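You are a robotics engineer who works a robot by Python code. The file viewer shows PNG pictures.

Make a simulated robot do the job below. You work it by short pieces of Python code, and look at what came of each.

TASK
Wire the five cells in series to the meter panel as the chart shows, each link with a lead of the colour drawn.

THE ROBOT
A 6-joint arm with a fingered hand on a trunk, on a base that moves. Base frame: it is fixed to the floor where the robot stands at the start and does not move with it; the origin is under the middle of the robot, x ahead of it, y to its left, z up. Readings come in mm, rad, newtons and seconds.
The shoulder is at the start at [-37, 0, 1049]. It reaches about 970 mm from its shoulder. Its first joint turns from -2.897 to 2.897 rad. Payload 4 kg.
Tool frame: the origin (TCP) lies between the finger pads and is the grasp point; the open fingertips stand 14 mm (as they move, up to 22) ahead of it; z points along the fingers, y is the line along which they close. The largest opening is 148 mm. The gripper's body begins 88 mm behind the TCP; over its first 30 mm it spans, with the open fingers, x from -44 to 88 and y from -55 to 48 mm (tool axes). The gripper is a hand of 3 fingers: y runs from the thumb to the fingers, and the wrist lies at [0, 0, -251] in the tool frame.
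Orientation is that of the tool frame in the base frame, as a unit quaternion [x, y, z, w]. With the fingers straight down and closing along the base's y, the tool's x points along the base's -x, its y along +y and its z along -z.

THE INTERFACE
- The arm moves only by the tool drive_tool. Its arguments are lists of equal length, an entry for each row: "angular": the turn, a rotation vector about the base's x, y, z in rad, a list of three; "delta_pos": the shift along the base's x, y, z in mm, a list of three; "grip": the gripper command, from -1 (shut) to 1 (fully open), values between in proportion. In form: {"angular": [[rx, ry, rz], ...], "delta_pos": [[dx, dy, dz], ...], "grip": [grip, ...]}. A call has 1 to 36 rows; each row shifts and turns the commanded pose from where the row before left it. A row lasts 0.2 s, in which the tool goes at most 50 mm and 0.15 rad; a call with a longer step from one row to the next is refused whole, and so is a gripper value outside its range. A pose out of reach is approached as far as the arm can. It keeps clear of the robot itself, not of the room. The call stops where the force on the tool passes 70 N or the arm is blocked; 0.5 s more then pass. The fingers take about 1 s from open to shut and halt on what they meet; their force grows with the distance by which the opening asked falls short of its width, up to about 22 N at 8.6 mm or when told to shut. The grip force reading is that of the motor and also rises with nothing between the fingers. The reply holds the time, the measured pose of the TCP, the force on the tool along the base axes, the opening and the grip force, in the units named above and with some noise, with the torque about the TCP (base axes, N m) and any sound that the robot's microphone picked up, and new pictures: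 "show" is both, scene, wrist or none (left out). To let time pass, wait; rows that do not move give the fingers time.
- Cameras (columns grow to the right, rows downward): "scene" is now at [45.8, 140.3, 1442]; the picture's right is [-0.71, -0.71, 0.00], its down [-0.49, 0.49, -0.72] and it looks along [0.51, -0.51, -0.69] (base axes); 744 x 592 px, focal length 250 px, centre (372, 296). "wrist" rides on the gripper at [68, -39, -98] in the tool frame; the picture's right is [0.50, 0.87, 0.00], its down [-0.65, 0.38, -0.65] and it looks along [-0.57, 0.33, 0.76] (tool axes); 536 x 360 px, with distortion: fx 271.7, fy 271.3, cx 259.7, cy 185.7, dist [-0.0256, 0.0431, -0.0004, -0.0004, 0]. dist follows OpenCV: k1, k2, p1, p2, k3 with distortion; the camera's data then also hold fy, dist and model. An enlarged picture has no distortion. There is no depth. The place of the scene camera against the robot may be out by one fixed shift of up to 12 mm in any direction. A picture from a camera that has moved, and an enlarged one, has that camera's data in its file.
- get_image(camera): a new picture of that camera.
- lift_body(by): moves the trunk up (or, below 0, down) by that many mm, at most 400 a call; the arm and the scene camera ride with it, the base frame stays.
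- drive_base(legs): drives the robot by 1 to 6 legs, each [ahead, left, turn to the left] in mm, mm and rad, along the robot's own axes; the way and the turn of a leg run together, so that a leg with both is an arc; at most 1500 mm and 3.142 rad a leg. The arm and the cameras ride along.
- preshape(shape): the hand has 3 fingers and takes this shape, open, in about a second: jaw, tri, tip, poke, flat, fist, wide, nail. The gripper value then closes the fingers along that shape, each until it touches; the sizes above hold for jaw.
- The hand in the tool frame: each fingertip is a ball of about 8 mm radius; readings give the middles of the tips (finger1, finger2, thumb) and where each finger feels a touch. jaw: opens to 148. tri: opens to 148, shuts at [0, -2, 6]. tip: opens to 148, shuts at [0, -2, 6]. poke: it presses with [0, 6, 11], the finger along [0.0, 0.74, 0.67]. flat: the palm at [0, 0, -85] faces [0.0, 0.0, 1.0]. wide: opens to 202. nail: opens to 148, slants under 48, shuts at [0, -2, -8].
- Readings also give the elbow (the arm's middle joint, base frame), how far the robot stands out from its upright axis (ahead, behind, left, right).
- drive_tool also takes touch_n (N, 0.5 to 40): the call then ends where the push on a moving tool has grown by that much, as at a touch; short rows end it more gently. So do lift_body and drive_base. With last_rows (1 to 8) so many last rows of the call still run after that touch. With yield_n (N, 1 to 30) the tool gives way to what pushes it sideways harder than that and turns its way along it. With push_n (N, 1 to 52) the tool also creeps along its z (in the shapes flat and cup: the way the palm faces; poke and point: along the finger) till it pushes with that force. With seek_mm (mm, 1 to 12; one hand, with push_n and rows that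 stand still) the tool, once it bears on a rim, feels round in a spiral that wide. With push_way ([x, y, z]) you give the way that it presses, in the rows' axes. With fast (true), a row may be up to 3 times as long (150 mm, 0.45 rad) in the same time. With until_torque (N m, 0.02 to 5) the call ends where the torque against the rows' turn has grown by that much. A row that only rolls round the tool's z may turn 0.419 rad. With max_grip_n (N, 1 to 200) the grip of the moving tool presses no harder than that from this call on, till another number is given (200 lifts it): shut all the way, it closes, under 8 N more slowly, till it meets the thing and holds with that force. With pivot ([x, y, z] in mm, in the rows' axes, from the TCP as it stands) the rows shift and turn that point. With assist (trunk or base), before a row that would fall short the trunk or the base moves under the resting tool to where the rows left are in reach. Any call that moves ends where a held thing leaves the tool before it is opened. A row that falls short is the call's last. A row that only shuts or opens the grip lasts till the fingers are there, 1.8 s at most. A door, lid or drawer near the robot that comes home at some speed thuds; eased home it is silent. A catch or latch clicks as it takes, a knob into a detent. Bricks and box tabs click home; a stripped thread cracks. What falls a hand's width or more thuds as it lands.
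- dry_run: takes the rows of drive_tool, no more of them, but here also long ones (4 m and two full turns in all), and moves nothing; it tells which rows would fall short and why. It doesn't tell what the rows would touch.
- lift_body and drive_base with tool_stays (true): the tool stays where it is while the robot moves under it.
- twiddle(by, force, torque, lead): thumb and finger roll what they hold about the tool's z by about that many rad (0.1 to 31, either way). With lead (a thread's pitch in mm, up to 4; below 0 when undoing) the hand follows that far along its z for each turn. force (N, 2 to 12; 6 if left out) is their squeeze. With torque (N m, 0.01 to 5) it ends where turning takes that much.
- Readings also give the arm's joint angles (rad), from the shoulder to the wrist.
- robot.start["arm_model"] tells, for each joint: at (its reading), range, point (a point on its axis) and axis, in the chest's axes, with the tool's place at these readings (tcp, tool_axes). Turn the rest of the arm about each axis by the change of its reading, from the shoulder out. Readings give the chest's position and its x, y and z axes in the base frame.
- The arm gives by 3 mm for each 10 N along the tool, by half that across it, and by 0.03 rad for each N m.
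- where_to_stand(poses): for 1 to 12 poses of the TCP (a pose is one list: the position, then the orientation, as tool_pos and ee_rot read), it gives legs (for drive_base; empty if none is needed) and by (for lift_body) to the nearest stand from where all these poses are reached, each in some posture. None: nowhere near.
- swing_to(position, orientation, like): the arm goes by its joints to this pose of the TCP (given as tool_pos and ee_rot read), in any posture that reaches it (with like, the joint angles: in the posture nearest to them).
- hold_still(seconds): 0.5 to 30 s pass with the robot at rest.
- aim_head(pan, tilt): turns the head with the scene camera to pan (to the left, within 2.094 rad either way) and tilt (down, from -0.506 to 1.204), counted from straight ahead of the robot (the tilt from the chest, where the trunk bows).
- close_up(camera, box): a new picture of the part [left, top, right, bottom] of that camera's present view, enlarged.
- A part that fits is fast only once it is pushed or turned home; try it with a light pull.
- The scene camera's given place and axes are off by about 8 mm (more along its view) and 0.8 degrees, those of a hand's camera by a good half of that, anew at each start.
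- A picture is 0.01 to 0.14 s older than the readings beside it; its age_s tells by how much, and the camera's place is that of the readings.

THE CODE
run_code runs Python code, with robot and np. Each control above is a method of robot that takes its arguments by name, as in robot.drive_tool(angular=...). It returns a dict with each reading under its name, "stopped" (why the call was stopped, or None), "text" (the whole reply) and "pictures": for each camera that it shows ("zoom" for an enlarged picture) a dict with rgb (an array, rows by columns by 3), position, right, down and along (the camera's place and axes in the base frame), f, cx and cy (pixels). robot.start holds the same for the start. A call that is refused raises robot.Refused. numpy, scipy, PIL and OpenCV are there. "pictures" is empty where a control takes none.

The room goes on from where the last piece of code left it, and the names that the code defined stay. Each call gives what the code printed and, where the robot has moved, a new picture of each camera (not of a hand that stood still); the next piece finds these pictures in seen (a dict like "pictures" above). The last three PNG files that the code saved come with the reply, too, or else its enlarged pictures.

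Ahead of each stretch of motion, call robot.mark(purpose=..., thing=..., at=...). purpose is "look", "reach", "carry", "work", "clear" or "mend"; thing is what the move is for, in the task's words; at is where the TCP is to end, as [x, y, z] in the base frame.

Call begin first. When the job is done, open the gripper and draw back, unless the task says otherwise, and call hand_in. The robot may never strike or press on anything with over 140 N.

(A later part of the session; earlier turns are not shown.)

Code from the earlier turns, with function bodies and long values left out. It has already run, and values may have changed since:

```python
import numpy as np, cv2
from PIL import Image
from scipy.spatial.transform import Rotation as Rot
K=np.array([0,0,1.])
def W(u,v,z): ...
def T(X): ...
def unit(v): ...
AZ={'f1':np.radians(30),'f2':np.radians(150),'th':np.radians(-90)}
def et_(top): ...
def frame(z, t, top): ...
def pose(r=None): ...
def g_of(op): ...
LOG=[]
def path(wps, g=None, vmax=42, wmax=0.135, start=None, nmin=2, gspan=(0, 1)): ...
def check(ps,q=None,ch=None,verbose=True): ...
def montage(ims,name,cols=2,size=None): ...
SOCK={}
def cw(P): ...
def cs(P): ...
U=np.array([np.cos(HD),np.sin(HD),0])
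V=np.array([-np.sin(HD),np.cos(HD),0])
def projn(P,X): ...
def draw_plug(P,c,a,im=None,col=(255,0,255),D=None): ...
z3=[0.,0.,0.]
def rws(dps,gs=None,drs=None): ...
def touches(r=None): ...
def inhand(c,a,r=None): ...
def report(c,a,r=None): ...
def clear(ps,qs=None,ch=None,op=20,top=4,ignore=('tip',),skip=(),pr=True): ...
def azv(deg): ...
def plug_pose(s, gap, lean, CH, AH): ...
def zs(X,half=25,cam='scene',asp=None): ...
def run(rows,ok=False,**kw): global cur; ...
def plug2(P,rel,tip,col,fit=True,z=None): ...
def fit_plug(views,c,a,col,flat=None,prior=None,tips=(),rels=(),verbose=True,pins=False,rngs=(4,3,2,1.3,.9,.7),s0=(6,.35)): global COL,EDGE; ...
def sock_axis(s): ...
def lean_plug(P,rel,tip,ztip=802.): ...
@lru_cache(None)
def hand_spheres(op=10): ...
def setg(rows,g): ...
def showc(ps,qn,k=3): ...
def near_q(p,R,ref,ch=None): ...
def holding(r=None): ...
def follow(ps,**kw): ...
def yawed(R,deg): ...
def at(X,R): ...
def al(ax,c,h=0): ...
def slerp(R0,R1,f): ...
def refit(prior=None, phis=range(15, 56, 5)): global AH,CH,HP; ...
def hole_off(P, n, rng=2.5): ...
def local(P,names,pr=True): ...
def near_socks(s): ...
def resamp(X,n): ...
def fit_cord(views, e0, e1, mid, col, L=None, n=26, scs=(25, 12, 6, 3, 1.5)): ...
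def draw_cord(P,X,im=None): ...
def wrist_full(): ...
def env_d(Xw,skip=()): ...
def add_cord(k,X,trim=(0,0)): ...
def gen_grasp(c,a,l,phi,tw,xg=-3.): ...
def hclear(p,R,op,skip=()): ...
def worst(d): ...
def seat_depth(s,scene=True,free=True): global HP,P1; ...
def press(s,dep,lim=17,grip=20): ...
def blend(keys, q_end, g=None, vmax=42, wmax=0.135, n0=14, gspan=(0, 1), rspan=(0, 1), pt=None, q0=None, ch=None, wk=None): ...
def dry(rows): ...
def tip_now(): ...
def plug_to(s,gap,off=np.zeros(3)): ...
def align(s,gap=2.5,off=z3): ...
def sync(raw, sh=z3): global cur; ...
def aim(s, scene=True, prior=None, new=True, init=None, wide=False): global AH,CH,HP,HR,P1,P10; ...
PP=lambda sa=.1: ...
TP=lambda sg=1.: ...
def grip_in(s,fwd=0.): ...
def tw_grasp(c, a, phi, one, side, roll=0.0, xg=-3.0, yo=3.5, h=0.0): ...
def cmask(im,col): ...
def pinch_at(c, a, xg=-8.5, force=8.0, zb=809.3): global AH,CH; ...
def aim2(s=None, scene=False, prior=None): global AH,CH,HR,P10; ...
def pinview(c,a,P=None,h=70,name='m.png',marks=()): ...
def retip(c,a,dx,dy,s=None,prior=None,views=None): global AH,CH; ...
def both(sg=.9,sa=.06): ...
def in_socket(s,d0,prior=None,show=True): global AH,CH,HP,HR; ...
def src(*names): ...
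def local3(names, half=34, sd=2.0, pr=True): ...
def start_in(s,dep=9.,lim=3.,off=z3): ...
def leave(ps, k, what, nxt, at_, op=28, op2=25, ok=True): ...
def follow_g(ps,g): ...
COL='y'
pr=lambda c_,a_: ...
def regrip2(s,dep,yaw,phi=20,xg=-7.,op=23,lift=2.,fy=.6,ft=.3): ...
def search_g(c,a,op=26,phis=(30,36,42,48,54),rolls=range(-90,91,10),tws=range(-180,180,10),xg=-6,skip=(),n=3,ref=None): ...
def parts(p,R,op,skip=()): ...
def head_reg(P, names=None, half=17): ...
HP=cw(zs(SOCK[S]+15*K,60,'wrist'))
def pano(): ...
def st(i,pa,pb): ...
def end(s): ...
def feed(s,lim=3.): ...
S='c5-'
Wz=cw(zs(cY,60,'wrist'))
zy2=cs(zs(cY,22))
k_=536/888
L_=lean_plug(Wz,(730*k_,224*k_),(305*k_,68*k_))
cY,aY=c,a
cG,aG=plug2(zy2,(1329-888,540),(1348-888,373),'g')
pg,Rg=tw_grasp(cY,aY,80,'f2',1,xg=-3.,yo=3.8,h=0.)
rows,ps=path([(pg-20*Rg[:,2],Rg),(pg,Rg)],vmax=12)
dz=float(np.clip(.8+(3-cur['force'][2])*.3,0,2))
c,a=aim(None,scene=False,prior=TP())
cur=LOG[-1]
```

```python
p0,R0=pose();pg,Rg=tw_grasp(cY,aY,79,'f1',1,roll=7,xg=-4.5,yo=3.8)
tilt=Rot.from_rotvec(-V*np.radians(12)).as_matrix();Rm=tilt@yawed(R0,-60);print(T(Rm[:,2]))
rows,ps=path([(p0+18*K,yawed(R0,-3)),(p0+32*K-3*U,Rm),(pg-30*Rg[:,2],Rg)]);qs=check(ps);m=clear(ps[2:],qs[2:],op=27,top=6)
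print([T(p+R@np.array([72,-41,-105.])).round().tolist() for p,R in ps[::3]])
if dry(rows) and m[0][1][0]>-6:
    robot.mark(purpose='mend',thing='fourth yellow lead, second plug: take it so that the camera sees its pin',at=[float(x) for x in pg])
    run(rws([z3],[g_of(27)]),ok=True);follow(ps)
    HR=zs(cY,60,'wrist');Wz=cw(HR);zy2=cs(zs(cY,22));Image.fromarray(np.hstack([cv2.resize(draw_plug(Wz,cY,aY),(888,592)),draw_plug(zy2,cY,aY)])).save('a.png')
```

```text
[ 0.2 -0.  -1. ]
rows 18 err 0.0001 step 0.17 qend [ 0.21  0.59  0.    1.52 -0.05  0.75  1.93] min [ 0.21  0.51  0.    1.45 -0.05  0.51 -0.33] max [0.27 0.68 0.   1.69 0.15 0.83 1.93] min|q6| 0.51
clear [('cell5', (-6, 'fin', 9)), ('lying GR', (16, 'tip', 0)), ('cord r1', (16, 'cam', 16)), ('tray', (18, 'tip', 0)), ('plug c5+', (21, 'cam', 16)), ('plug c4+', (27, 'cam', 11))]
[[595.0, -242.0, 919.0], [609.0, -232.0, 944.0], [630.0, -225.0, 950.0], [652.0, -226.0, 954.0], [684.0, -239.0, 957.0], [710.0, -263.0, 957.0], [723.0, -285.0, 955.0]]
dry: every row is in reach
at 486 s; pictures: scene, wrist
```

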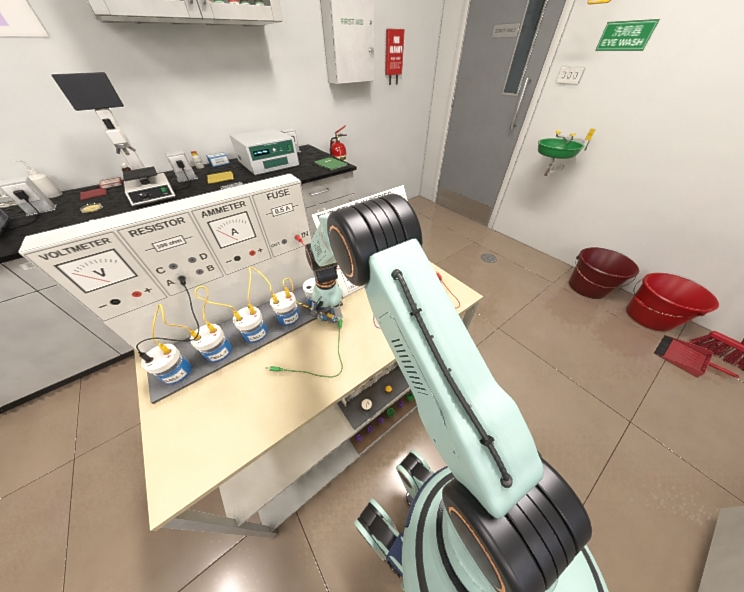

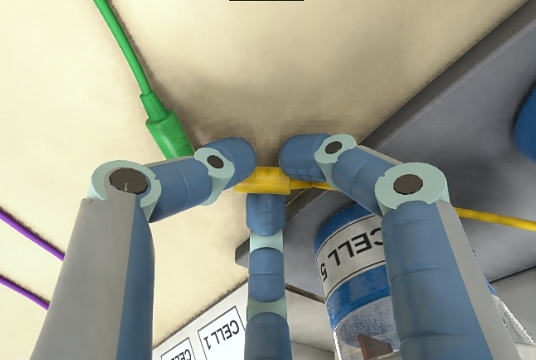

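```python
rows,ps=path([(p0+18*K-2*U,yawed(R0,-3)),(p0+30*K-20*U,Rm),(pg-30*Rg[:,2],Rg)]);qs=check(ps);m=clear(ps[2:],qs[2:],op=27,top=6)
if dry(rows) and m[0][1][0]>3:
    robot.mark(purpose='mend',thing='fourth yellow lead, second plug: take it so that the camera sees its pin',at=[float(x) for x in pg])
    run(rws([z3],[g_of(27)]),ok=True);follow(ps)
    HR=zs(cY,60,'wrist');Wz=cw(HR);zy2=cs(zs(cY,22));Image.fromarray(np.hstack([cv2.resize(draw_plug(Wz,cY,aY),(888,592)),draw_plug(zy2,cY,aY)])).save('a.png')
```

```text
rows 18 err 0.0002 step 0.18 qend [ 0.21  0.59  0.    1.52 -0.05  0.75  1.93] min [ 0.21  0.48  0.    1.45 -0.05  0.47 -0.33] max [0.27 0.68 0.   1.76 0.16 0.83 1.93] min|q6| 0.47
clear [('cell5', (9, 'fin', 11)), ('lying GR', (14, 'tip', 0)), ('cord r1', (16, 'cam', 16)), ('tray', (21, 'tip', 0)), ('plug c5+', (21, 'cam', 16)), ('plug c4+', (32, 'cam', 12))]
dry: every row is in reach
t 486.5 | uvz [ 649.8 -305.3  814.7] F [-0.3  0.   2.5] w 26.9 gf 0.1 q [0.26, 0.68, 0.0, 1.44, 0.1, 0.81, -0.34] 
    stops so far 1
t 490.6 | uvz [ 651.7 -300.9  842.2] F [0.4 0.1 0.3] w 26.0 gf 0.1 q [0.21, 0.6, 0.0, 1.51, -0.05, 0.75, 1.94] 
    stops so far 1
at 491 s; pictures: scene, wrist, a.png
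```

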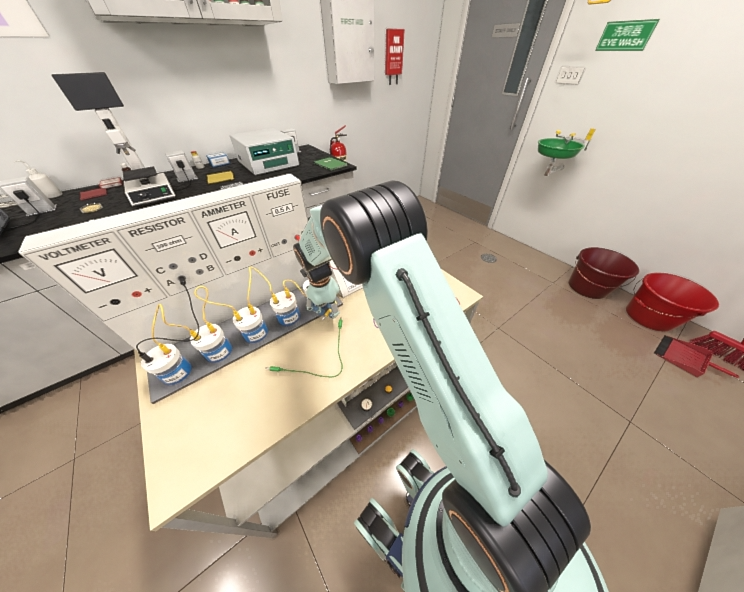

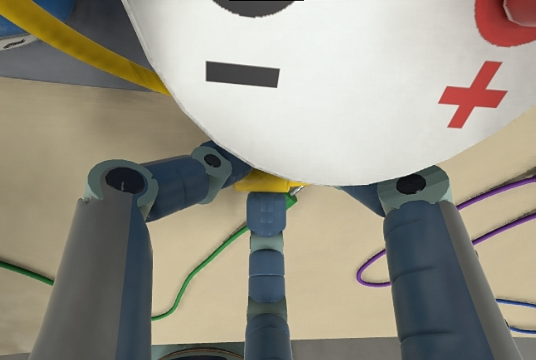

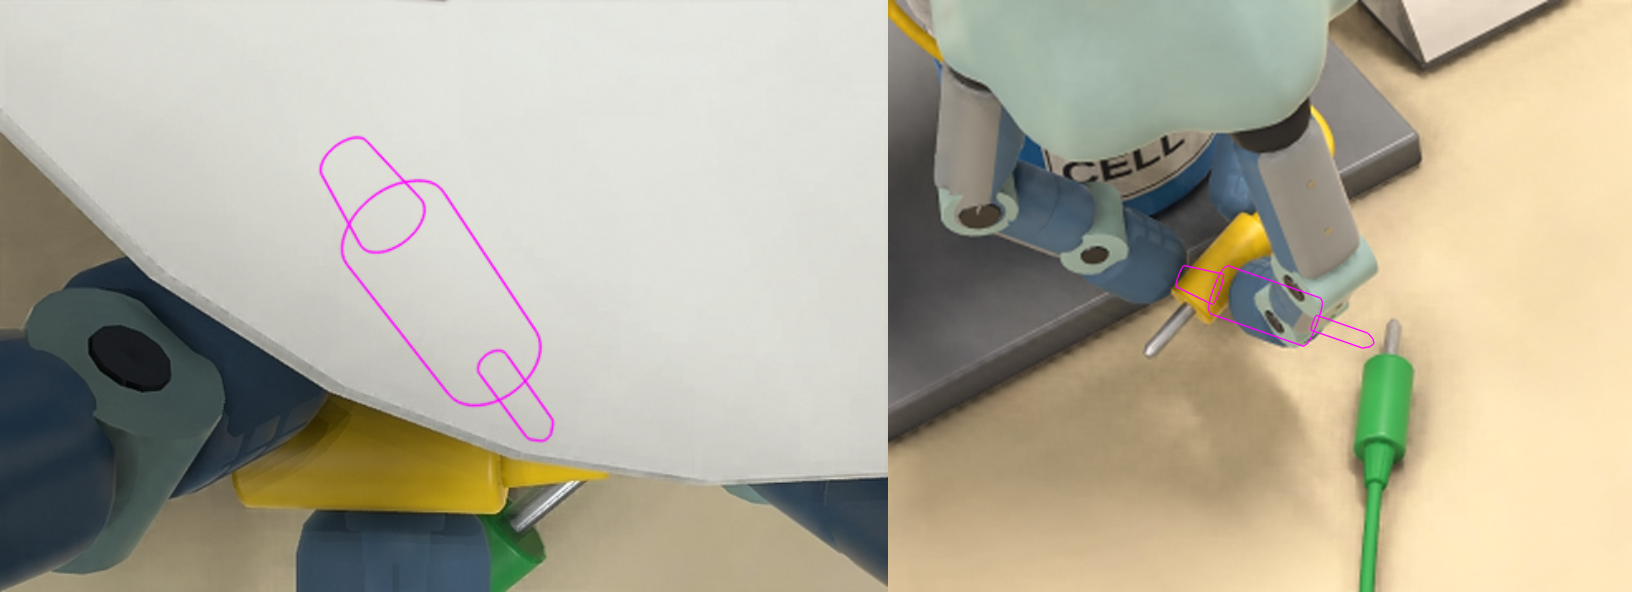

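```python
print(cur['fingertips'],cur.get('touch'),cur['grip_width'],cur['gripper_force']);touches()
print([(r['grip_width'],r['fingertips'],r.get('touch')) for r in LOG[-3:-1]])
z1=cs(zs(W(690,-290,870),30));Wf=wrist_full();montage([z1['rgb'],Wf['rgb']],'a.png',2)
```

```text
[[14.3, 7.6, 3.8], [-15.4, 7.2, 3.8], [0.0, -16.7, 2.3]] [[7.8, 8.8, 4.1], [-9.0, 4.2, 5.9], None] 26.0 0.1
   tipsW [array([ 662.1, -313.8,  840.4]), array([ 635.2, -301.8,  836.7]), array([ 658.5, -285.8,  839.4])] touchW [array([ 655.7, -312.4,  839.4]), array([ 642.4, -301.7,  835.4]), None]
[(24.3, [[13.1, 6.3, 4.3], [-14.6, 7.3, 3.5], [0.6, -15.1, 3.5]], [[7.8, 7.1, 4.0], [-9.0, 4.0, 4.8], [-4.6, -12.2, 5.6]]), (26.9, [[15.0, 8.0, 3.7], [-15.4, 7.2, 3.8], [0.0, -16.7, 2.3]], [[7.9, 7.5, 4.3], [-12.2, 4.2, 6.9], [-4.4, -14.4, 8.1]])]
at 491 s; pictures: a.png
```

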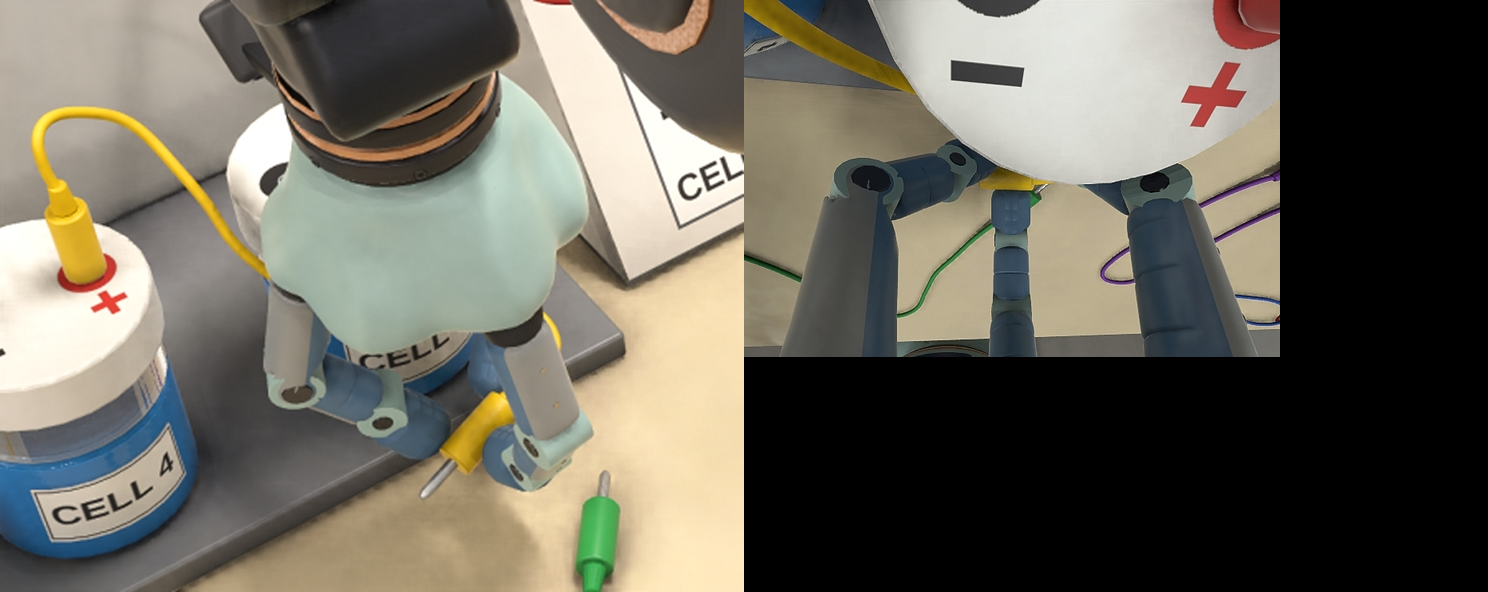

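```python
cur=LOG[-1];p0,R0=pose();CH=np.array([-3.,0.,5.]);AH=unit([-.5,-.85,.17])
Rv=frame(-K,yawed(R0,60)@et_('f2'),'f2');print('plug az',np.degrees(np.arctan2(Rv@AH@V,Rv@AH@U)))
pe,Re=at(W(634,-274,809.5),Rv)
rows,ps=path([at(W(636,-288,830),slerp(R0,Rv,.5)),at(W(634,-275,818),Rv),(pe,Re)],vmax=20);qs=check(ps);m=clear(ps,qs,op=20,top=6);print(parts(pe,Re,36))
if m[0][1][0]>3:
    robot.mark(purpose='mend',thing='fourth yellow lead, second plug: lay it down to take it anew',at=[float(x) for x in pe])
    run(rws([z3],[-1]),max_grip_n=8,ok=True);touches()
    if holding():
        follow(ps);touches();print(cur['fingertips'])
```

```text
plug az 157.47080323199776
rows 11 err 0.0001 step 0.13 qend [0.19 0.66 0.   1.48 0.05 0.83 0.84] min [ 0.19  0.59  0.    1.48 -0.05  0.74  0.84] max [0.21 0.66 0.   1.54 0.05 0.84 1.94] min|q6| 0.74
clear [('cell5', (-1, 'fin', 6)), ('tray', (9, 'fin', 11)), ('cell4', (9, 'cam', 11)), ('plug c4+', (10, 'cam', 6)), ('lying GR', (14, 'fin', 11)), ('table', (16, 'fin', 11))]
{'tip': (0.5, 'table'), 'fin': (6.7, 'tray'), 'palm': (17.9, 'cell5'), 'cam': (9.5, 'cell4'), 'wrist': (33.6, 'cell5')}
at 491 s; pictures: none, as the robot has not moved
```

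```python
pe,Re=at(W(626,-272,809.5),Rv)
rows,ps=path([at(W(630,-288,832),slerp(R0,Rv,.42)),at(W(625,-274,820),Rv),(pe,Re)],vmax=20);qs=check(ps);m=clear(ps,qs,op=20,top=6);print(parts(pe,Re,36))
if m[0][1][0]>3:
    robot.mark(purpose='mend',thing='fourth yellow lead, second plug: lay it down to take it anew',at=[float(x) for x in pe])
    run(rws([z3],[-1]),max_grip_n=8,ok=True);touches()
    if holding():
        follow(ps);touches();print(cur['fingertips'])
        Image.fromarray(cs(zs(W(670,-280,850),30))['rgb']).save('a.png')
```

```text
rows 11 err 0.0002 step 0.13 qend [0.19 0.64 0.   1.52 0.05 0.81 0.84] min [ 0.19  0.57  0.    1.52 -0.05  0.74  0.84] max [0.21 0.64 0.   1.57 0.05 0.82 1.94] min|q6| 0.74
clear [('cell5', (6, 'fin', 5)), ('lying GR', (11, 'fin', 11)), ('tray', (15, 'fin', 11)), ('table', (16, 'fin', 11)), ('cell4', (16, 'cam', 11)), ('plug c4+', (16, 'cam', 5))]
{'tip': (0.5, 'table'), 'fin': (7.5, 'lying GR'), 'palm': (25.2, 'cell5'), 'cam': (15.6, 'cell4'), 'wrist': (39.9, 'cell5')}
t 491.3 | uvz [ 651.7 -301.   842.2] F [ 0.1  0.1 -0.2] w 17.8 gf 0.1 q [0.21, 0.6, 0.0, 1.51, -0.05, 0.74, 1.93] 
    stops so far 1
   tipsW [array([ 663.7, -317. ,  838.2]), array([ 630. , -303.9,  834.9]), array([ 657.7, -288.5,  835.4])] touchW []
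at 491 s; pictures: scene, wrist
```

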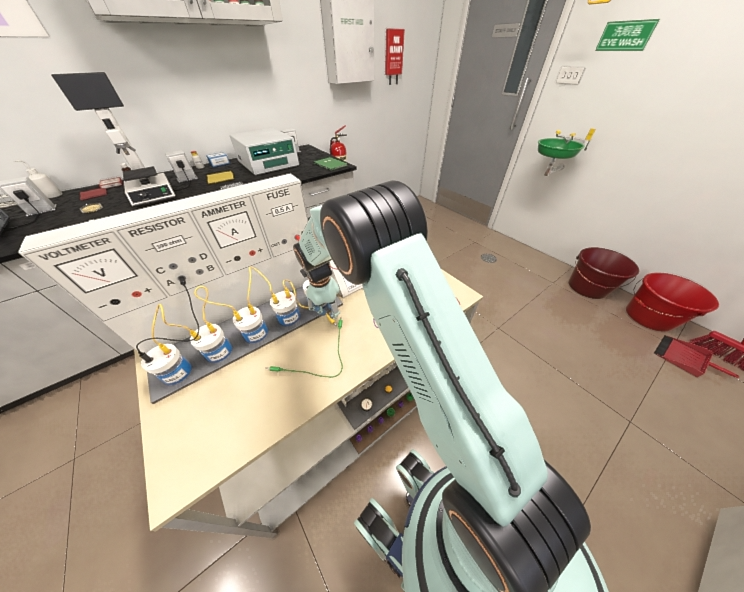

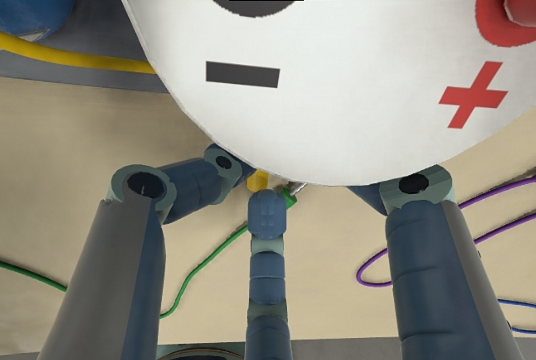

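```python
print(cur['text'][:300]);print(cur['fingertips'],cur.get('heard'))
z1=cs(zs(W(655,-305,820),22));Image.fromarray(z1['rgb']).save('a.png')
```

```text
time: 491.3
tool_pos: [607.3, -382.8, 842.2]
ee_rot: [0.963, -0.264, 0.056, 0.031]
force: [-0.5, -1.0, 0.3]
mean force: [0.08, 0.14, -0.25]
torque: [0.0, 0.01, 0.0]
grip_width: 17.8
gripper_force: 0.1
shape: jaw
fingertips: [[16.7, 9.8, 6.4], [-19.6, 11.0, 5.2], [-0.3, -14.1, 6.4]]
joint angles: [0.
[[16.7, 9.8, 6.4], [-19.6, 11.0, 5.2], [-0.3, -14.1, 6.4]] None
at 492 s; pictures: a.png
```

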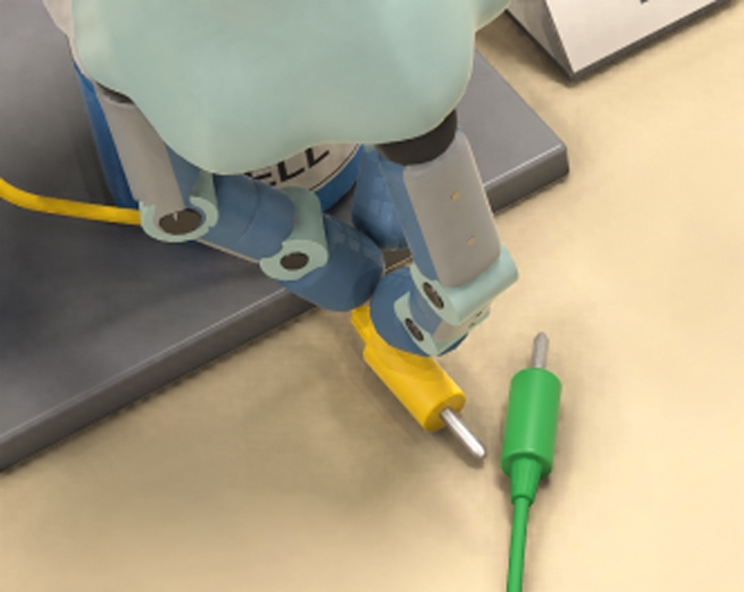

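```python
L_=lean_plug(z1,(355,306),(484,457),ztip=804);c,a=min(L_,key=lambda x:abs(x[1][2]+.1))
c,a=fit_plug([z1],c,a,'y',prior=lambda c_,a_:np.array([((c_+13*a_)[2]-806.5)/.3]),tips=[(0,np.array([484.,457]))]);cY,aY=c,a;print('az %.0f el %.0f'%(np.degrees(np.arctan2(aY@V,aY@U)),np.degrees(np.arcsin(aY[2]))),'tip',T(c+29*a))
Image.fromarray(draw_plug(z1,cY,aY)).save('a.png')
cG,aG=plug2(z1,(522,500),(542,333),'g');LYING={'GR':(cG,aG)}
for ph in(84,80,76):
  for ro in(0,5,-5):
    p,R=tw_grasp(cY,aY,ph,'f1',1,roll=ro,xg=-4.5,yo=3.8,h=0);pa=parts(p,R,25)
    print(ph,ro,'z',T(R[:,2]).round(2).tolist(),{k:v for k,v in pa.items() if v[0]<12},round(hclear(p,R,25)['lying GR'],1),'tips z',[round(float((p+R@(17*et_(t)+[0,0,5]))[2]),1) for t in AZ])
```

```text
rear [ 634.1 -289.3  846.4] tip [ 608.4 -303.9  804. ] az -150 el -55
rear [ 657.7 -298.6  818.5] tip [ 608.4 -303.9  804. ] az -174 el -16
fit c [ 636.5 -301.6  809.1] a [-0.977 -0.086 -0.196] n [56] cost 2.5 tipsd 0.50 pins 
az -175 el -11 tip [ 608.2 -304.   803.4]
plug [ 608.  -317.4  806.5] az -37 len 52
84 0 z [0.09, 0.01, -1.0] {'tip': (-1.3, 'table'), 'fin': (10.7, 'lying GR'), 'cam': (-3.5, 'plug c5+')} 9.8 tips z [809.4, 808.1, 810.8]
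84 5 z [0.1, -0.08, -0.99] {'tip': (-2.5, 'table'), 'fin': (10.5, 'tray'), 'cam': (-4.4, 'plug c5+')} 9.8 tips z [810.6, 807.0, 809.8]
84 -5 z [0.08, 0.09, -0.99] {'tip': (-1.1, 'table'), 'fin': (8.7, 'lying GR'), 'cam': (0.2, 'plug c5+')} 8.7 tips z [808.3, 809.1, 811.9]
80 0 z [0.02, 0.0, -1.0] {'tip': (0.0, 'table'), 'fin': (9.9, 'tray'), 'palm': (9.9, 'cell5'), 'cam': (-10.8, 'plug c5+')} 9.8 tips z [809.4, 809.1, 809.8]
80 5 z [0.03, -0.08, -1.0] {'tip': (-1.2, 'table'), 'fin': (8.2, 'tray'), 'palm': (11.5, 'cell5'), 'cam': (-12.5, 'plug c5+')} 9.7 tips z [810.6, 808.1, 808.7]
80 -5 z [0.01, 0.09, -1.0] {'tip': (-1.1, 'table'), 'fin': (9.4, 'lying GR'), 'palm': (8.7, 'cell5'), 'cam': (-5.9, 'plug c5+')} 9.4 tips z [808.3, 810.2, 810.8]
76 0 z [-0.05, -0.0, -1.0] {'tip': (-0.4, 'table'), 'fin': (7.6, 'tray'), 'palm': (3.3, 'cell5'), 'cam': (-16.8, 'plug c5+')} 9.7 tips z [809.4, 810.1, 808.7]
76 5 z [-0.04, -0.09, -1.0] {'tip': (-1.7, 'table'), 'fin': (6.0, 'tray'), 'palm': (4.7, 'cell5'), 'cam': (-20.2, 'plug c5+')} 9.7 tips z [810.6, 809.1, 807.7]
76 -5 z [-0.06, 0.08, -1.0] {'tip': (-1.1, 'table'), 'fin': (8.0, 'cell5'), 'palm': (2.3, 'cell5'), 'cam': (-10.3, 'plug c5+')} 10.0 tips z [808.3, 811.2, 809.8]
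at 492 s; pictures: a.png
```

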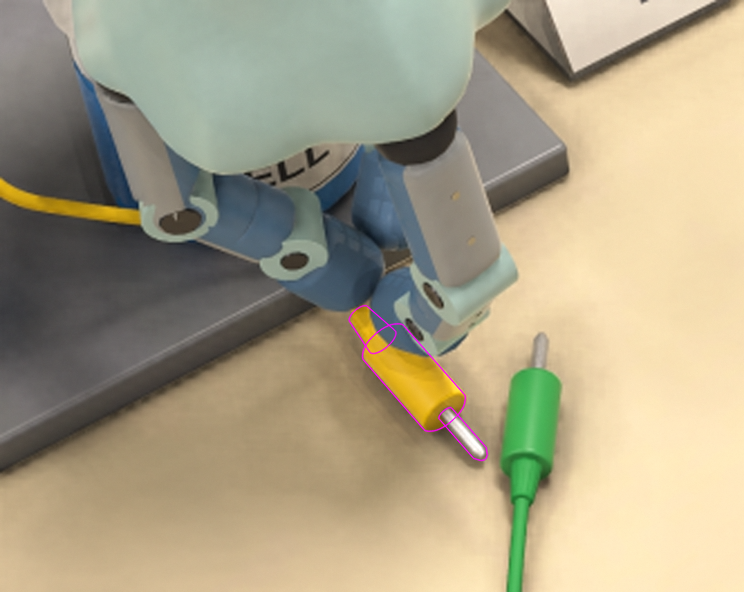

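```python
for sk in(-8,-12,-16):
  for ph in(82,78):
    a_=Rot.from_rotvec(K*np.radians(sk)).apply(aY)
    p,R=tw_grasp(cY,a_,ph,'f1',1,roll=-2,xg=-4.5,yo=3.8,h=0);pa=parts(p,R,27)
    X,r,n=hand_spheres(27);Xw=X@R.T+p;t=(Xw-cY)@aY;rr=np.linalg.norm(Xw-cY-np.outer(t,aY),axis=1);f=lambda lo,hi,r0:np.hypot(np.maximum(np.maximum(lo-t,t-hi),0),np.maximum(rr-r0,0))
    print(sk,ph,{k:v for k,v in pa.items() if v[0]<14},'own plug %.1f'%(np.minimum(np.minimum(f(-13,13,6.5),f(-60,-13,3)),f(13,29,2))-r).min(),'green',round(hclear(p,R,27)['lying GR'],1),'tips z',[round(float((p+R@(17*et_(t)+[0,0,5]))[2]),1) for t in AZ])
```

```text
-8 82 {'tip': (-0.2, 'table'), 'fin': (7.4, 'cell5'), 'palm': (12.2, 'cell5'), 'cam': (5.2, 'plug c5+')} own plug 1.4 green 7.0 tips z [809.0, 809.0, 810.7]
-8 78 {'tip': (-0.2, 'table'), 'fin': (4.6, 'cell5'), 'palm': (5.4, 'cell5'), 'cam': (0.1, 'cell5')} own plug 1.9 green 7.0 tips z [809.0, 810.0, 809.7]
-12 82 {'tip': (-0.2, 'table'), 'fin': (4.4, 'cell5'), 'palm': (12.2, 'cell5'), 'cam': (5.2, 'cord r1')} own plug -0.3 green 6.1 tips z [809.0, 809.0, 810.7]
-12 78 {'tip': (-0.2, 'table'), 'fin': (1.4, 'cell5'), 'palm': (5.5, 'cell5'), 'cam': (3.4, 'cell5')} own plug 0.4 green 6.0 tips z [809.0, 810.0, 809.7]
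-16 82 {'tip': (-0.2, 'table'), 'fin': (1.7, 'cell5'), 'palm': (12.5, 'cell5'), 'cam': (3.7, 'cord r1')} own plug -1.9 green 5.2 tips z [809.0, 809.0, 810.7]
-16 78 {'tip': (-0.2, 'table'), 'fin': (-1.4, 'cell5'), 'palm': (5.8, 'cell5'), 'cam': (2.0, 'cord r1')} own plug -1.1 green 5.1 tips z [809.0, 810.0, 809.7]
at 492 s; pictures: none, as the robot has not moved
```

```python
a_=Rot.from_rotvec(K*np.radians(-8)).apply(aY);pg,Rg=tw_grasp(cY,a_,81.5,'f1',1,roll=-2,xg=-4.5,yo=3.8);p0,R0=pose()
tl=lambda d:Rot.from_rotvec(-V*np.radians(d)).as_matrix()
rows,ps=path([(W(634,-299,843),tl(9)@slerp(R0,Rg,.45)),(pg+22*K-2*U,tl(5)@Rg)],g=g_of(28));qs=check(ps);m=clear(ps[1:],qs[1:],op=28,top=6)
print([T(p+R@np.array([72,-41,-105.])).round().tolist() for p,R in ps])
if m[0][1][0]>2:
    robot.mark(purpose='mend',thing='fourth yellow lead, second plug: take it again',at=[float(x) for x in pg])
    run(setg(rows,g_of(28)));print(cur['fingertips'])
    HR=zs(cY,60,'wrist');Wz=cw(HR);zy2=cs(zs(cY,22));Image.fromarray(np.hstack([cv2.resize(draw_plug(Wz,cY,aY),(888,592)),draw_plug(zy2,cY,aY)])).save('a.png')
```

```text
rows 8 err 0.0001 step 0.09 qend [0.26 0.56 0.   1.61 0.15 0.67 2.43] min [ 0.21  0.5   0.    1.52 -0.05  0.52  1.93] max [0.26 0.59 0.   1.72 0.15 0.74 2.43] min|q6| 0.52
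clear [('cord r1', (-5, 'cam', 7)), ('cell5', (9, 'fin', 7)), ('lying GR', (17, 'tip', 7)), ('plug c5+', (18, 'cam', 6)), ('tray', (22, 'tip', 7)), ('table', (35, 'fin', 7))]
[[723.0, -283.0, 954.0], [718.0, -287.0, 956.0], [708.0, -295.0, 959.0], [696.0, -305.0, 962.0], [690.0, -314.0, 964.0], [691.0, -324.0, 960.0], [692.0, -334.0, 956.0], [693.0, -343.0, 951.0], [693.0, -347.0, 949.0]]
at 492 s; pictures: none, as the robot has not moved
```

```python
rows,ps=path([(W(634,-299,841),tl(9)@slerp(R0,Rg,.5)),(pg+19*K-2*U,tl(9)@Rg)],g=g_of(28));qs=check(ps);m=clear(ps[1:],qs[1:],op=28,top=6)
if m[0][1][0]>-3:
    robot.mark(purpose='mend',thing='fourth yellow lead, second plug: take it again',at=[float(x) for x in pg])
    run(setg(rows,g_of(28)));print(cur['fingertips'])
    HR=zs(cY,60,'wrist');Wz=cw(HR);zy2=cs(zs(cY,22));Image.fromarray(np.hstack([cv2.resize(draw_plug(Wz,cY,aY),(888,592)),draw_plug(zy2,cY,aY)])).save('a.png')
```

```text
rows 8 err 0.0001 step 0.07 qend [0.26 0.54 0.   1.68 0.2  0.55 2.38] min [ 0.21  0.51  0.    1.52 -0.05  0.52  1.93] max [0.26 0.59 0.   1.72 0.2  0.74 2.38] min|q6| 0.52
clear [('cord r1', (-3, 'cam', 7)), ('cell5', (12, 'fin', 7)), ('lying GR', (16, 'tip', 7)), ('plug c5+', (18, 'cam', 1)), ('tray', (21, 'tip', 7)), ('table', (30, 'fin', 7))]
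at 492 s; pictures: none, as the robot has not moved
```

```python
robot.mark(purpose='mend',thing='fourth yellow lead, second plug: take it again',at=[float(x) for x in pg])
run(setg(rows,g_of(28)));print(cur['fingertips'])
HR=zs(cY,60,'wrist');Wz=cw(HR);zy2=cs(zs(cY,22));Image.fromarray(np.hstack([cv2.resize(draw_plug(Wz,cY,aY),(888,592)),draw_plug(zy2,cY,aY)])).save('a.png')
```

```text
t 494.1 | uvz [ 640.5 -299.4  834.4] F [-1.1 -0.   0. ] w 26.5 gf 0.0 q [0.26, 0.55, 0.0, 1.67, 0.2, 0.56, 2.38] 
    stops so far 1
[[18.8, 11.7, 5.7], [-18.8, 11.4, 6.2], [-0.5, -22.0, 5.1]]
at 494 s; pictures: scene, wrist, a.png
```

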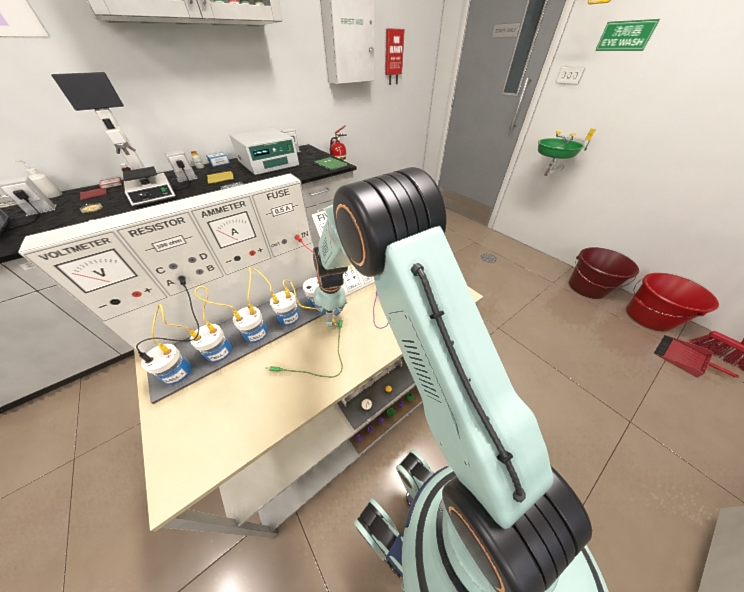

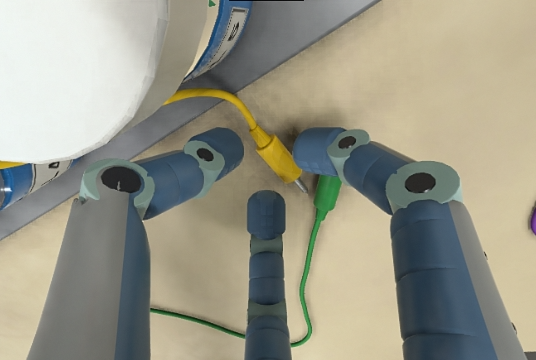

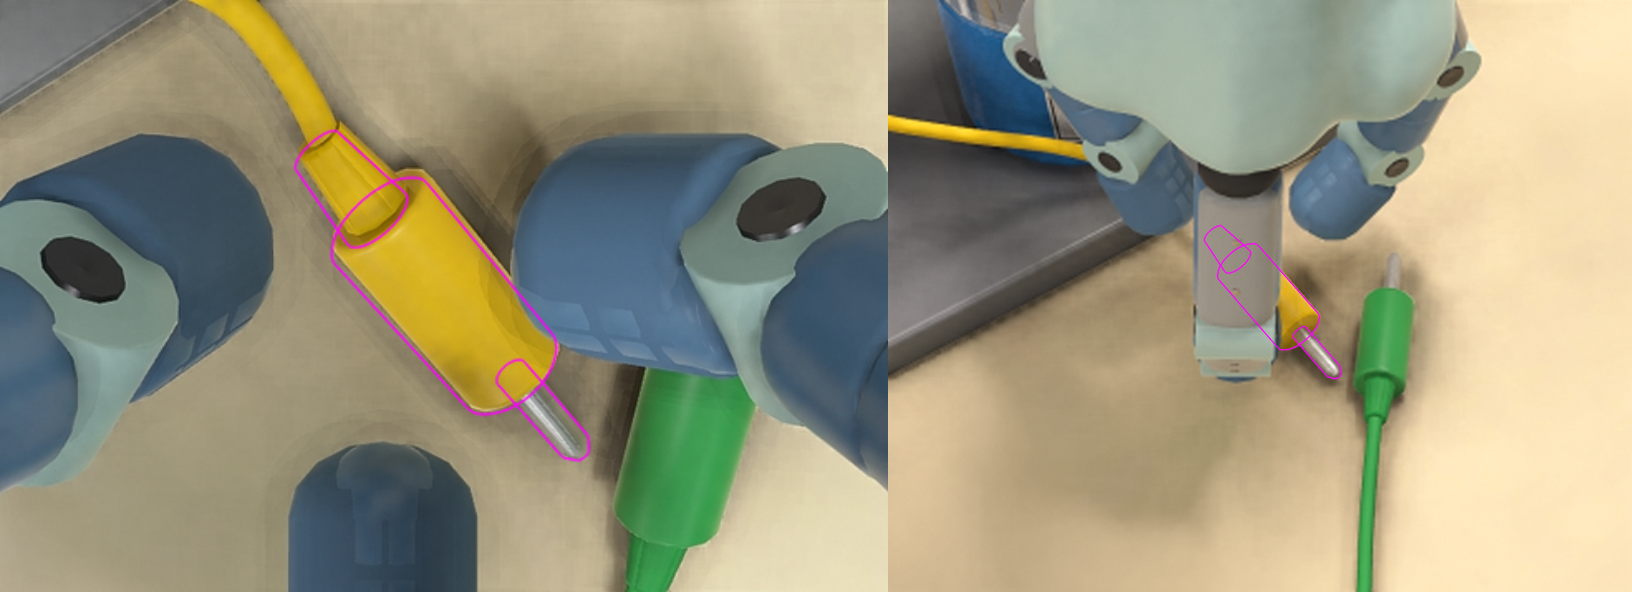

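```python
sync(HR);c,a=fit_plug([Wz,zy2],cY,aY,'y',prior=lambda c_,a_:np.array([((c_+13*a_)[2]-806.5)/.5]));cY,aY=c,a;print('az %.0f el %.0f'%(np.degrees(np.arctan2(aY@V,aY@U)),np.degrees(np.arcsin(aY[2]))))
a_=Rot.from_rotvec(K*np.radians(-7)).apply(aY);pg,Rg=tw_grasp(cY,a_,90+np.degrees(np.arcsin(aY[2]))+2,'f1',1,roll=-2,xg=-4.5,yo=3.8,h=.3);print(parts(pg,Rg,28),T(Rg[:,2]))
rows,ps=path([(pg+8*K,tl(1.5)@Rg),(pg,Rg)],vmax=10);m=clear(ps,None,op=28,skip=('r1',))
if m[0][1][0]>1:
    run(rows);touches()
    dz=float(np.clip(.8+(3-cur['force'][2])*.3,0,2))
    run(rws([-.5*dz*K,-.5*dz*K,z3,z3],[g_of(22),g_of(16),g_of(10),-1]),max_grip_n=10,ok=True);touches();print(cur['fingertips'],cur['touch'])
    CH,AH=inhand(cY,a_);c,a=aim(None,scene=False,prior=TP(),wide=True)
```

```text
fit c [ 636.9 -302.   808.3] a [-0.984 -0.089 -0.154] n [65, 25] cost 6.7 tipsd 0.55 pins 
az -175 el -9
{'tip': (-0.8, 'table'), 'fin': (6.7, 'cell5'), 'palm': (9.3, 'cell5'), 'cam': (2.0, 'plug c5+'), 'wrist': (29.3, 'cell5')} [ 0.  0. -1.]
clear [('plug c5+', (2, 'cam', 5)), ('cell5', (3, 'cam', 5)), ('lying GR', (7, 'tip', 5)), ('tray', (8, 'tip', 4))]
t 495.3 | uvz [ 640.4 -296.4  814.6] F [-0.1 -0.7  6.8] w 27.0 gf 0.0 q [0.25, 0.66, 0.0, 1.49, 0.12, 0.79, 2.45] 
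    stops so far 1
   tipsW [array([ 639.8, -319.2,  808.5]), array([ 621.7, -284.9,  808. ]), array([ 659.8, -285.4,  810.7])] touchW [array([ 635.2, -315.6,  799.1]), array([ 621.3, -288.7,  799.2]), None]
t 496.8 | uvz [ 639.7 -299.   812.3] F [ 0.2 -0.3  2.3] w 22.3 gf 10.0 q [0.25, 0.66, 0.0, 1.49, 0.12, 0.78, 2.45] 
    stops so far 1
   tipsW [array([ 639.9, -314.1,  808.1]), array([ 630.4, -292. ,  808.9]), array([ 653. , -292.7,  809.2])] touchW [array([ 639. , -309.7,  806.3]), array([ 630.7, -297.1,  808.3]), array([ 649.2, -297.3,  810.1])]
[[13.5, 7.2, 3.6], [-10.5, 5.1, 3.3], [0.8, -14.5, 3.9]] [[9.2, 6.1, 5.6], [-5.9, 7.3, 3.7], [3.0, -9.0, 2.7]]
fit c [ 637.3 -302.6  809.8] a [-0.976 -0.085 -0.201] n [48] cost 7.6 tipsd 0.73 pins [(-0.0, 1.6)]
in hand c [2.8  5.31 2.53] a [-0.38  0.91  0.16] phi 80.9 az 113
    touch x -1.3 r 7.0 ang 118
    touch x 5.3 r 7.3 ang -93
    touch x -13.1 r 5.8 ang -113
at 497 s; pictures: scene, wrist, m.png
```

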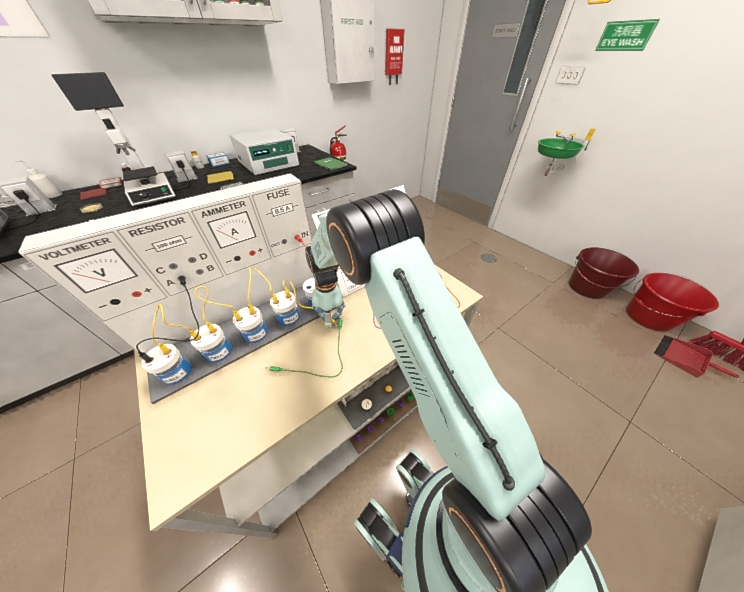

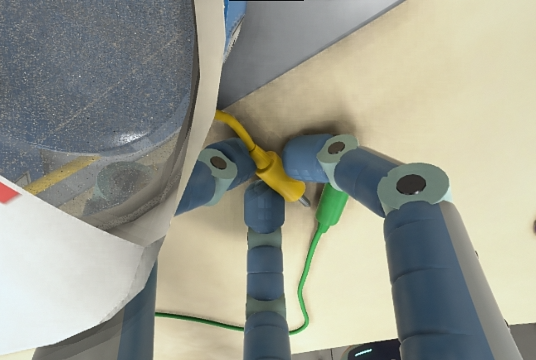

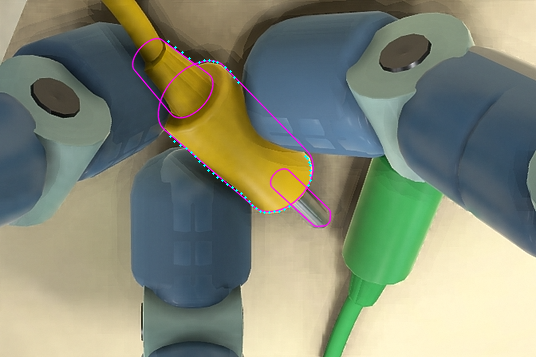

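```python
for az in(150,156,162,168):
    p1,R1=plug_pose(S,-16,azv(az),CH,AH);print(az,{k:v for k,v in parts(p1,R1,13,skip=(S,)).items() if v[0]<30},np.round(near_q(p1,R1,[0.08,0.58,0,2.04,0.37,-1.,2.51]),2))
p1,R1=plug_pose(S,10,azv(160),CH,AH);q1=near_q(p1,R1,[0.08,0.58,0,2.04,0.37,-1.,2.51])
rows,ps,qn=blend([W(632,-298,840),W(640,-288,905),W(680,-282,952),W(715,-283,956)],q1,pt=CH,wmax=.09,vmax=22,rspan=(0,.85),n0=18)
showc(ps,qn,2);clear(ps[1:],qn[1:],op=15,top=6);print(len(ps));ok=dry(rows)
print([T(p+R@np.array([72,-41,-105.])).round().tolist() for p,R in ps[::2]])
```

```text
150 {'tip': (-4.2, 'cell5'), 'fin': (-4.7, 'cell4'), 'palm': (26.0, 'cell4')} [-0.1  0.7  0.   1.9  0.8 -1.1  2.5]
156 {'tip': (-4.2, 'cell5'), 'fin': (-0.5, 'cell5')} [-0.   0.7  0.   2.   0.6 -1.1  2.5]
162 {'tip': (-4.2, 'cell5'), 'fin': (-0.9, 'cell5')} [ 0.1  0.6  0.   2.   0.4 -1.1  2.6]
168 {'tip': (-4.2, 'cell5'), 'fin': (-1.4, 'cell5')} [ 0.1  0.6  0.   2.   0.3 -1.1  2.7]
0 [ 637. -303.  810.] [-0.98 -0.08 -0.2 ] [0.25 0.66 0.   1.49 0.12 0.78 2.45]
2 [ 633. -301.  823.] [-0.96 -0.05 -0.29] [0.25 0.58 0.   1.61 0.15 0.65 2.46]
4 [ 631. -298.  844.] [-0.9   0.   -0.44] [0.25 0.47 0.   1.78 0.19 0.43 2.47]
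6 [ 632. -294.  865.] [-0.82  0.04 -0.57] [0.23 0.39 0.   1.92 0.24 0.21 2.49]
8 [ 635. -291.  887.] [-0.71  0.07 -0.7 ] [ 0.2   0.32  0.    2.03  0.28 -0.01  2.5 ]
10 [ 640. -288.  907.] [-0.59  0.08 -0.8 ] [ 0.17  0.29  0.    2.13  0.33 -0.23  2.52]
12 [ 650. -285.  928.] [-0.45  0.08 -0.89] [ 0.13  0.28  0.    2.18  0.38 -0.45  2.53]
14 [ 667. -283.  945.] [-0.3   0.07 -0.95] [ 0.09  0.32  0.    2.19  0.42 -0.67  2.55]
16 [ 686. -282.  953.] [-0.15  0.04 -0.99] [ 0.05  0.4   0.    2.17  0.47 -0.9   2.56]
18 [ 713. -283.  956.] [-0.  0. -1.] [ 0.02  0.52  0.    2.08  0.51 -1.09  2.57]
20 [ 729. -284.  939.] [-0.  0. -1.] [ 0.03  0.58  0.    2.02  0.51 -1.09  2.57]
pin clearance [(4, 'lying GR'), (7, 'table'), (27, 'cell5')]
clear [('cord r1', (2, 'cam', 2)), ('plug c5+', (6, 'cam', 0)), ('cell4', (8, 'fin', 19)), ('cell5', (8, 'cam', 0)), ('lying GR', (10, 'tip', 0)), ('tray', (15, 'fin', 0))]
21
dry: every row is in reach
[[706.0, -346.0, 919.0], [690.0, -346.0, 938.0], [666.0, -344.0, 967.0], [646.0, -340.0, 993.0], [626.0, -334.0, 1015.0], [608.0, -327.0, 1033.0], [597.0, -319.0, 1048.0], [594.0, -310.0, 1057.0], [595.0, -301.0, 1053.0], [608.0, -294.0, 1042.0], [624.0, -295.0, 1024.0]]
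at 497 s; pictures: scene, wrist
```

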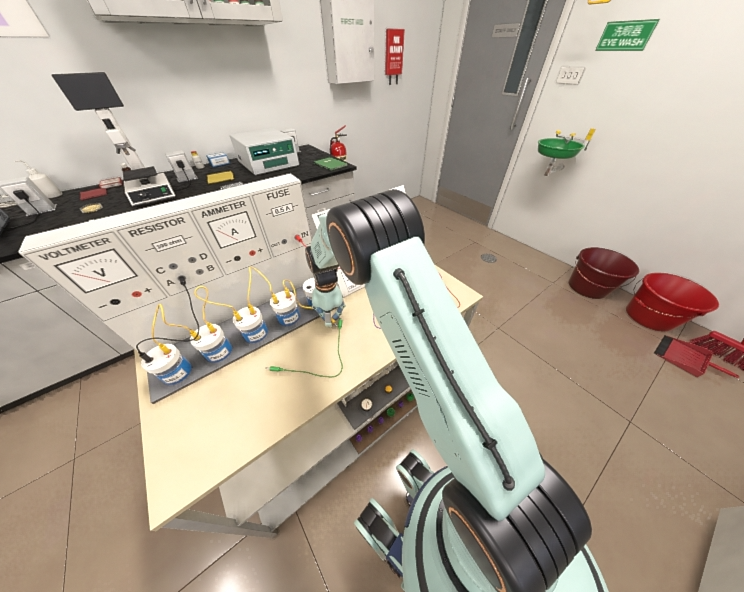

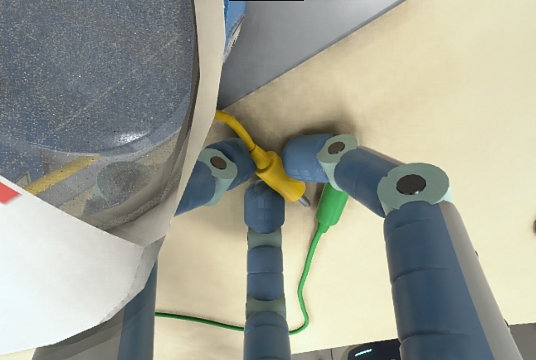

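```python
robot.mark(purpose='carry',thing='fourth yellow lead, second plug to cell 5 minus',at=[float(x) for x in p1])
follow(ps);touches();print(cur['fingertips'],cur['touch'])
c,a=aim(S,scene=True,prior=TP(),wide=True)
Image.fromarray(cs(zs(W(730,-270,960),36))['rgb']).save('a.png')
```

```text
t 501.1 | uvz [ 728.1 -279.8  943.4] F [-0.7 -0.5 -0.5] w 19.5 gf 9.9 q [0.03, 0.58, 0.0, 2.02, 0.5, -1.09, 2.57] 
    stops so far 1
   tipsW [array([ 725.3, -296.6,  939.7]), array([ 731.7, -274.4,  935.6]), array([ 734.1, -276.5,  953.9])] touchW [array([ 728.8, -291.3,  940. ]), array([ 731. , -279.4,  936.1]), array([ 733.1, -280.6,  949.2])]
[[14.3, 9.4, 3.6], [-8.7, 4.4, 2.8], [-0.4, -12.2, 2.8]] [[8.8, 6.5, 5.1], [-3.9, 5.7, 3.7], [1.7, -6.4, 4.0]]
   holes [('c5-', [-0.02, 1.14], np.float64(1.4))]
   holes []
fit c [ 732.3 -285.2  935.5] a [ 0.119 -0.021 -0.993] n [34, 0] cost 4.5 tipsd 1.51 pins [(-0.0, 2.3), (-0.8, 0.8)]
in hand c [1.04 8.37 6.58] a [-0.39  0.88  0.28] phi 74.0 az 114
    touch x -5.1 r 6.3 ang 89
    touch x -1.2 r 6.2 ang -65
    touch x -13.9 r 5.6 ang -104
tip - socket [ 6.6 -1.7  6.9] tilt 6.9 hand vs reading [0.6 0.4 0.4]
crop at 162 87
at 501 s; pictures: scene, wrist, m.png, a.png
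```

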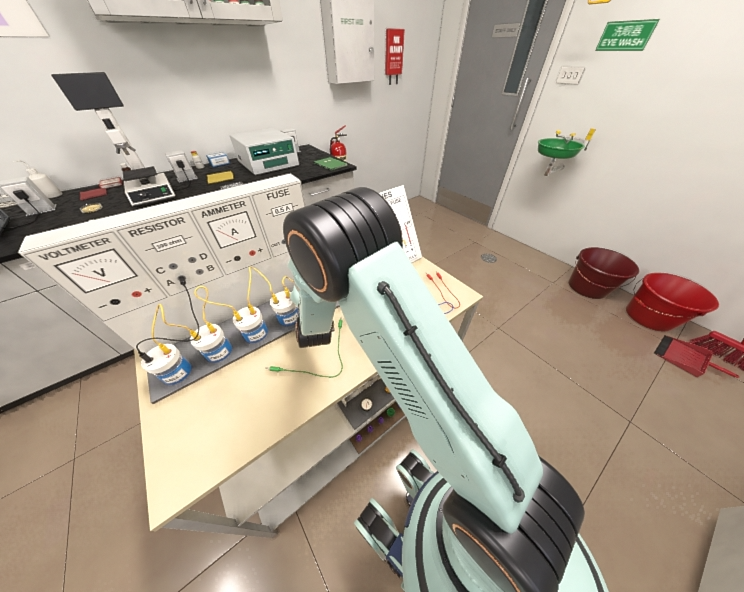

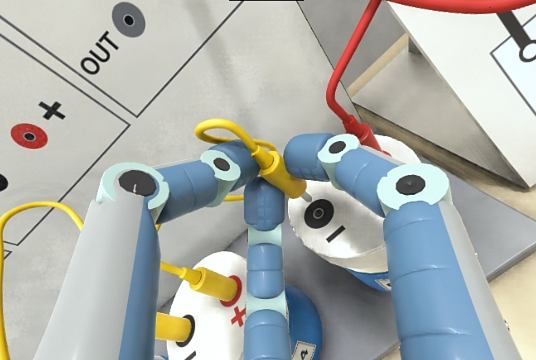

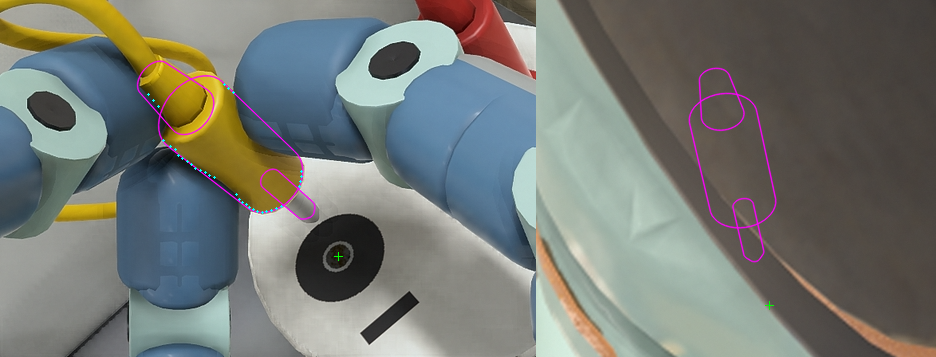

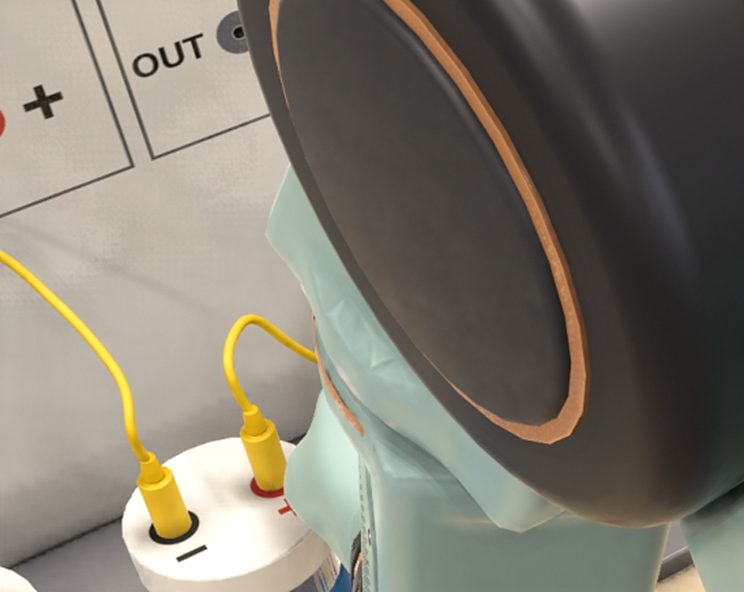

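```python
def sharp(s,half=36,prior=None,tip=None,name='m.png'):
    # refit the held plug on a tighter hand-camera zoom, registered like HP
    global CH,AH
    p,R=pose();c,a=p+R@CH,R@AH;raw=zs(c+8*a,half,'wrist');Z=cw(raw);Z['position']=Z['position']+(HP['position']-cw(HR)['position'])+(np.array(HR['position'])-np.array(raw['position']))
    c,a=fit_plug([Z],c,a,COL,prior=prior() if prior else None,pins=True,tips=[(0,np.array(tip,float))] if tip is not None else (),rngs=(1.5,1.2,1.,.8,.6),s0=(2.5,.12));report(c,a);CH,AH=inhand(c,a)
    if s: print('tip - socket',T(c+29*a-SOCK[s]),'tilt %.1f'%np.degrees(np.arccos(a@sock_axis(s))),'tip px',projn(Z,c+28.7*a)[0].round(1))
    im=cv2.resize(draw_plug(Z,c,a),None,fx=2,fy=2,interpolation=cv2.INTER_CUBIC)
    if s: cv2.drawMarker(im,tuple(int(v) for v in projn(Z,SOCK[s])[0]*2+.5),(0,255,0),0,14)
    montage([im],name,1);return c,a
c,a=sharp(S,prior=TP())
```

```text
fit c [ 731.7 -285.2  936.5] a [ 0.084 -0.023 -0.996] n [32] cost 3.6 tipsd 1.69 pins [(-0.1, 2.1)]
in hand c [1.64 7.66 5.92] a [-0.38  0.89  0.24] phi 75.8 az 113
    touch x -4.0 r 6.1 ang 92
    touch x -0.2 r 6.3 ang -69
    touch x -13.0 r 5.7 ang -103
tip - socket [ 5.  -1.8  7.8] tilt 5.0 tip px [361.1 269.1]
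at 501 s; pictures: m.png
```

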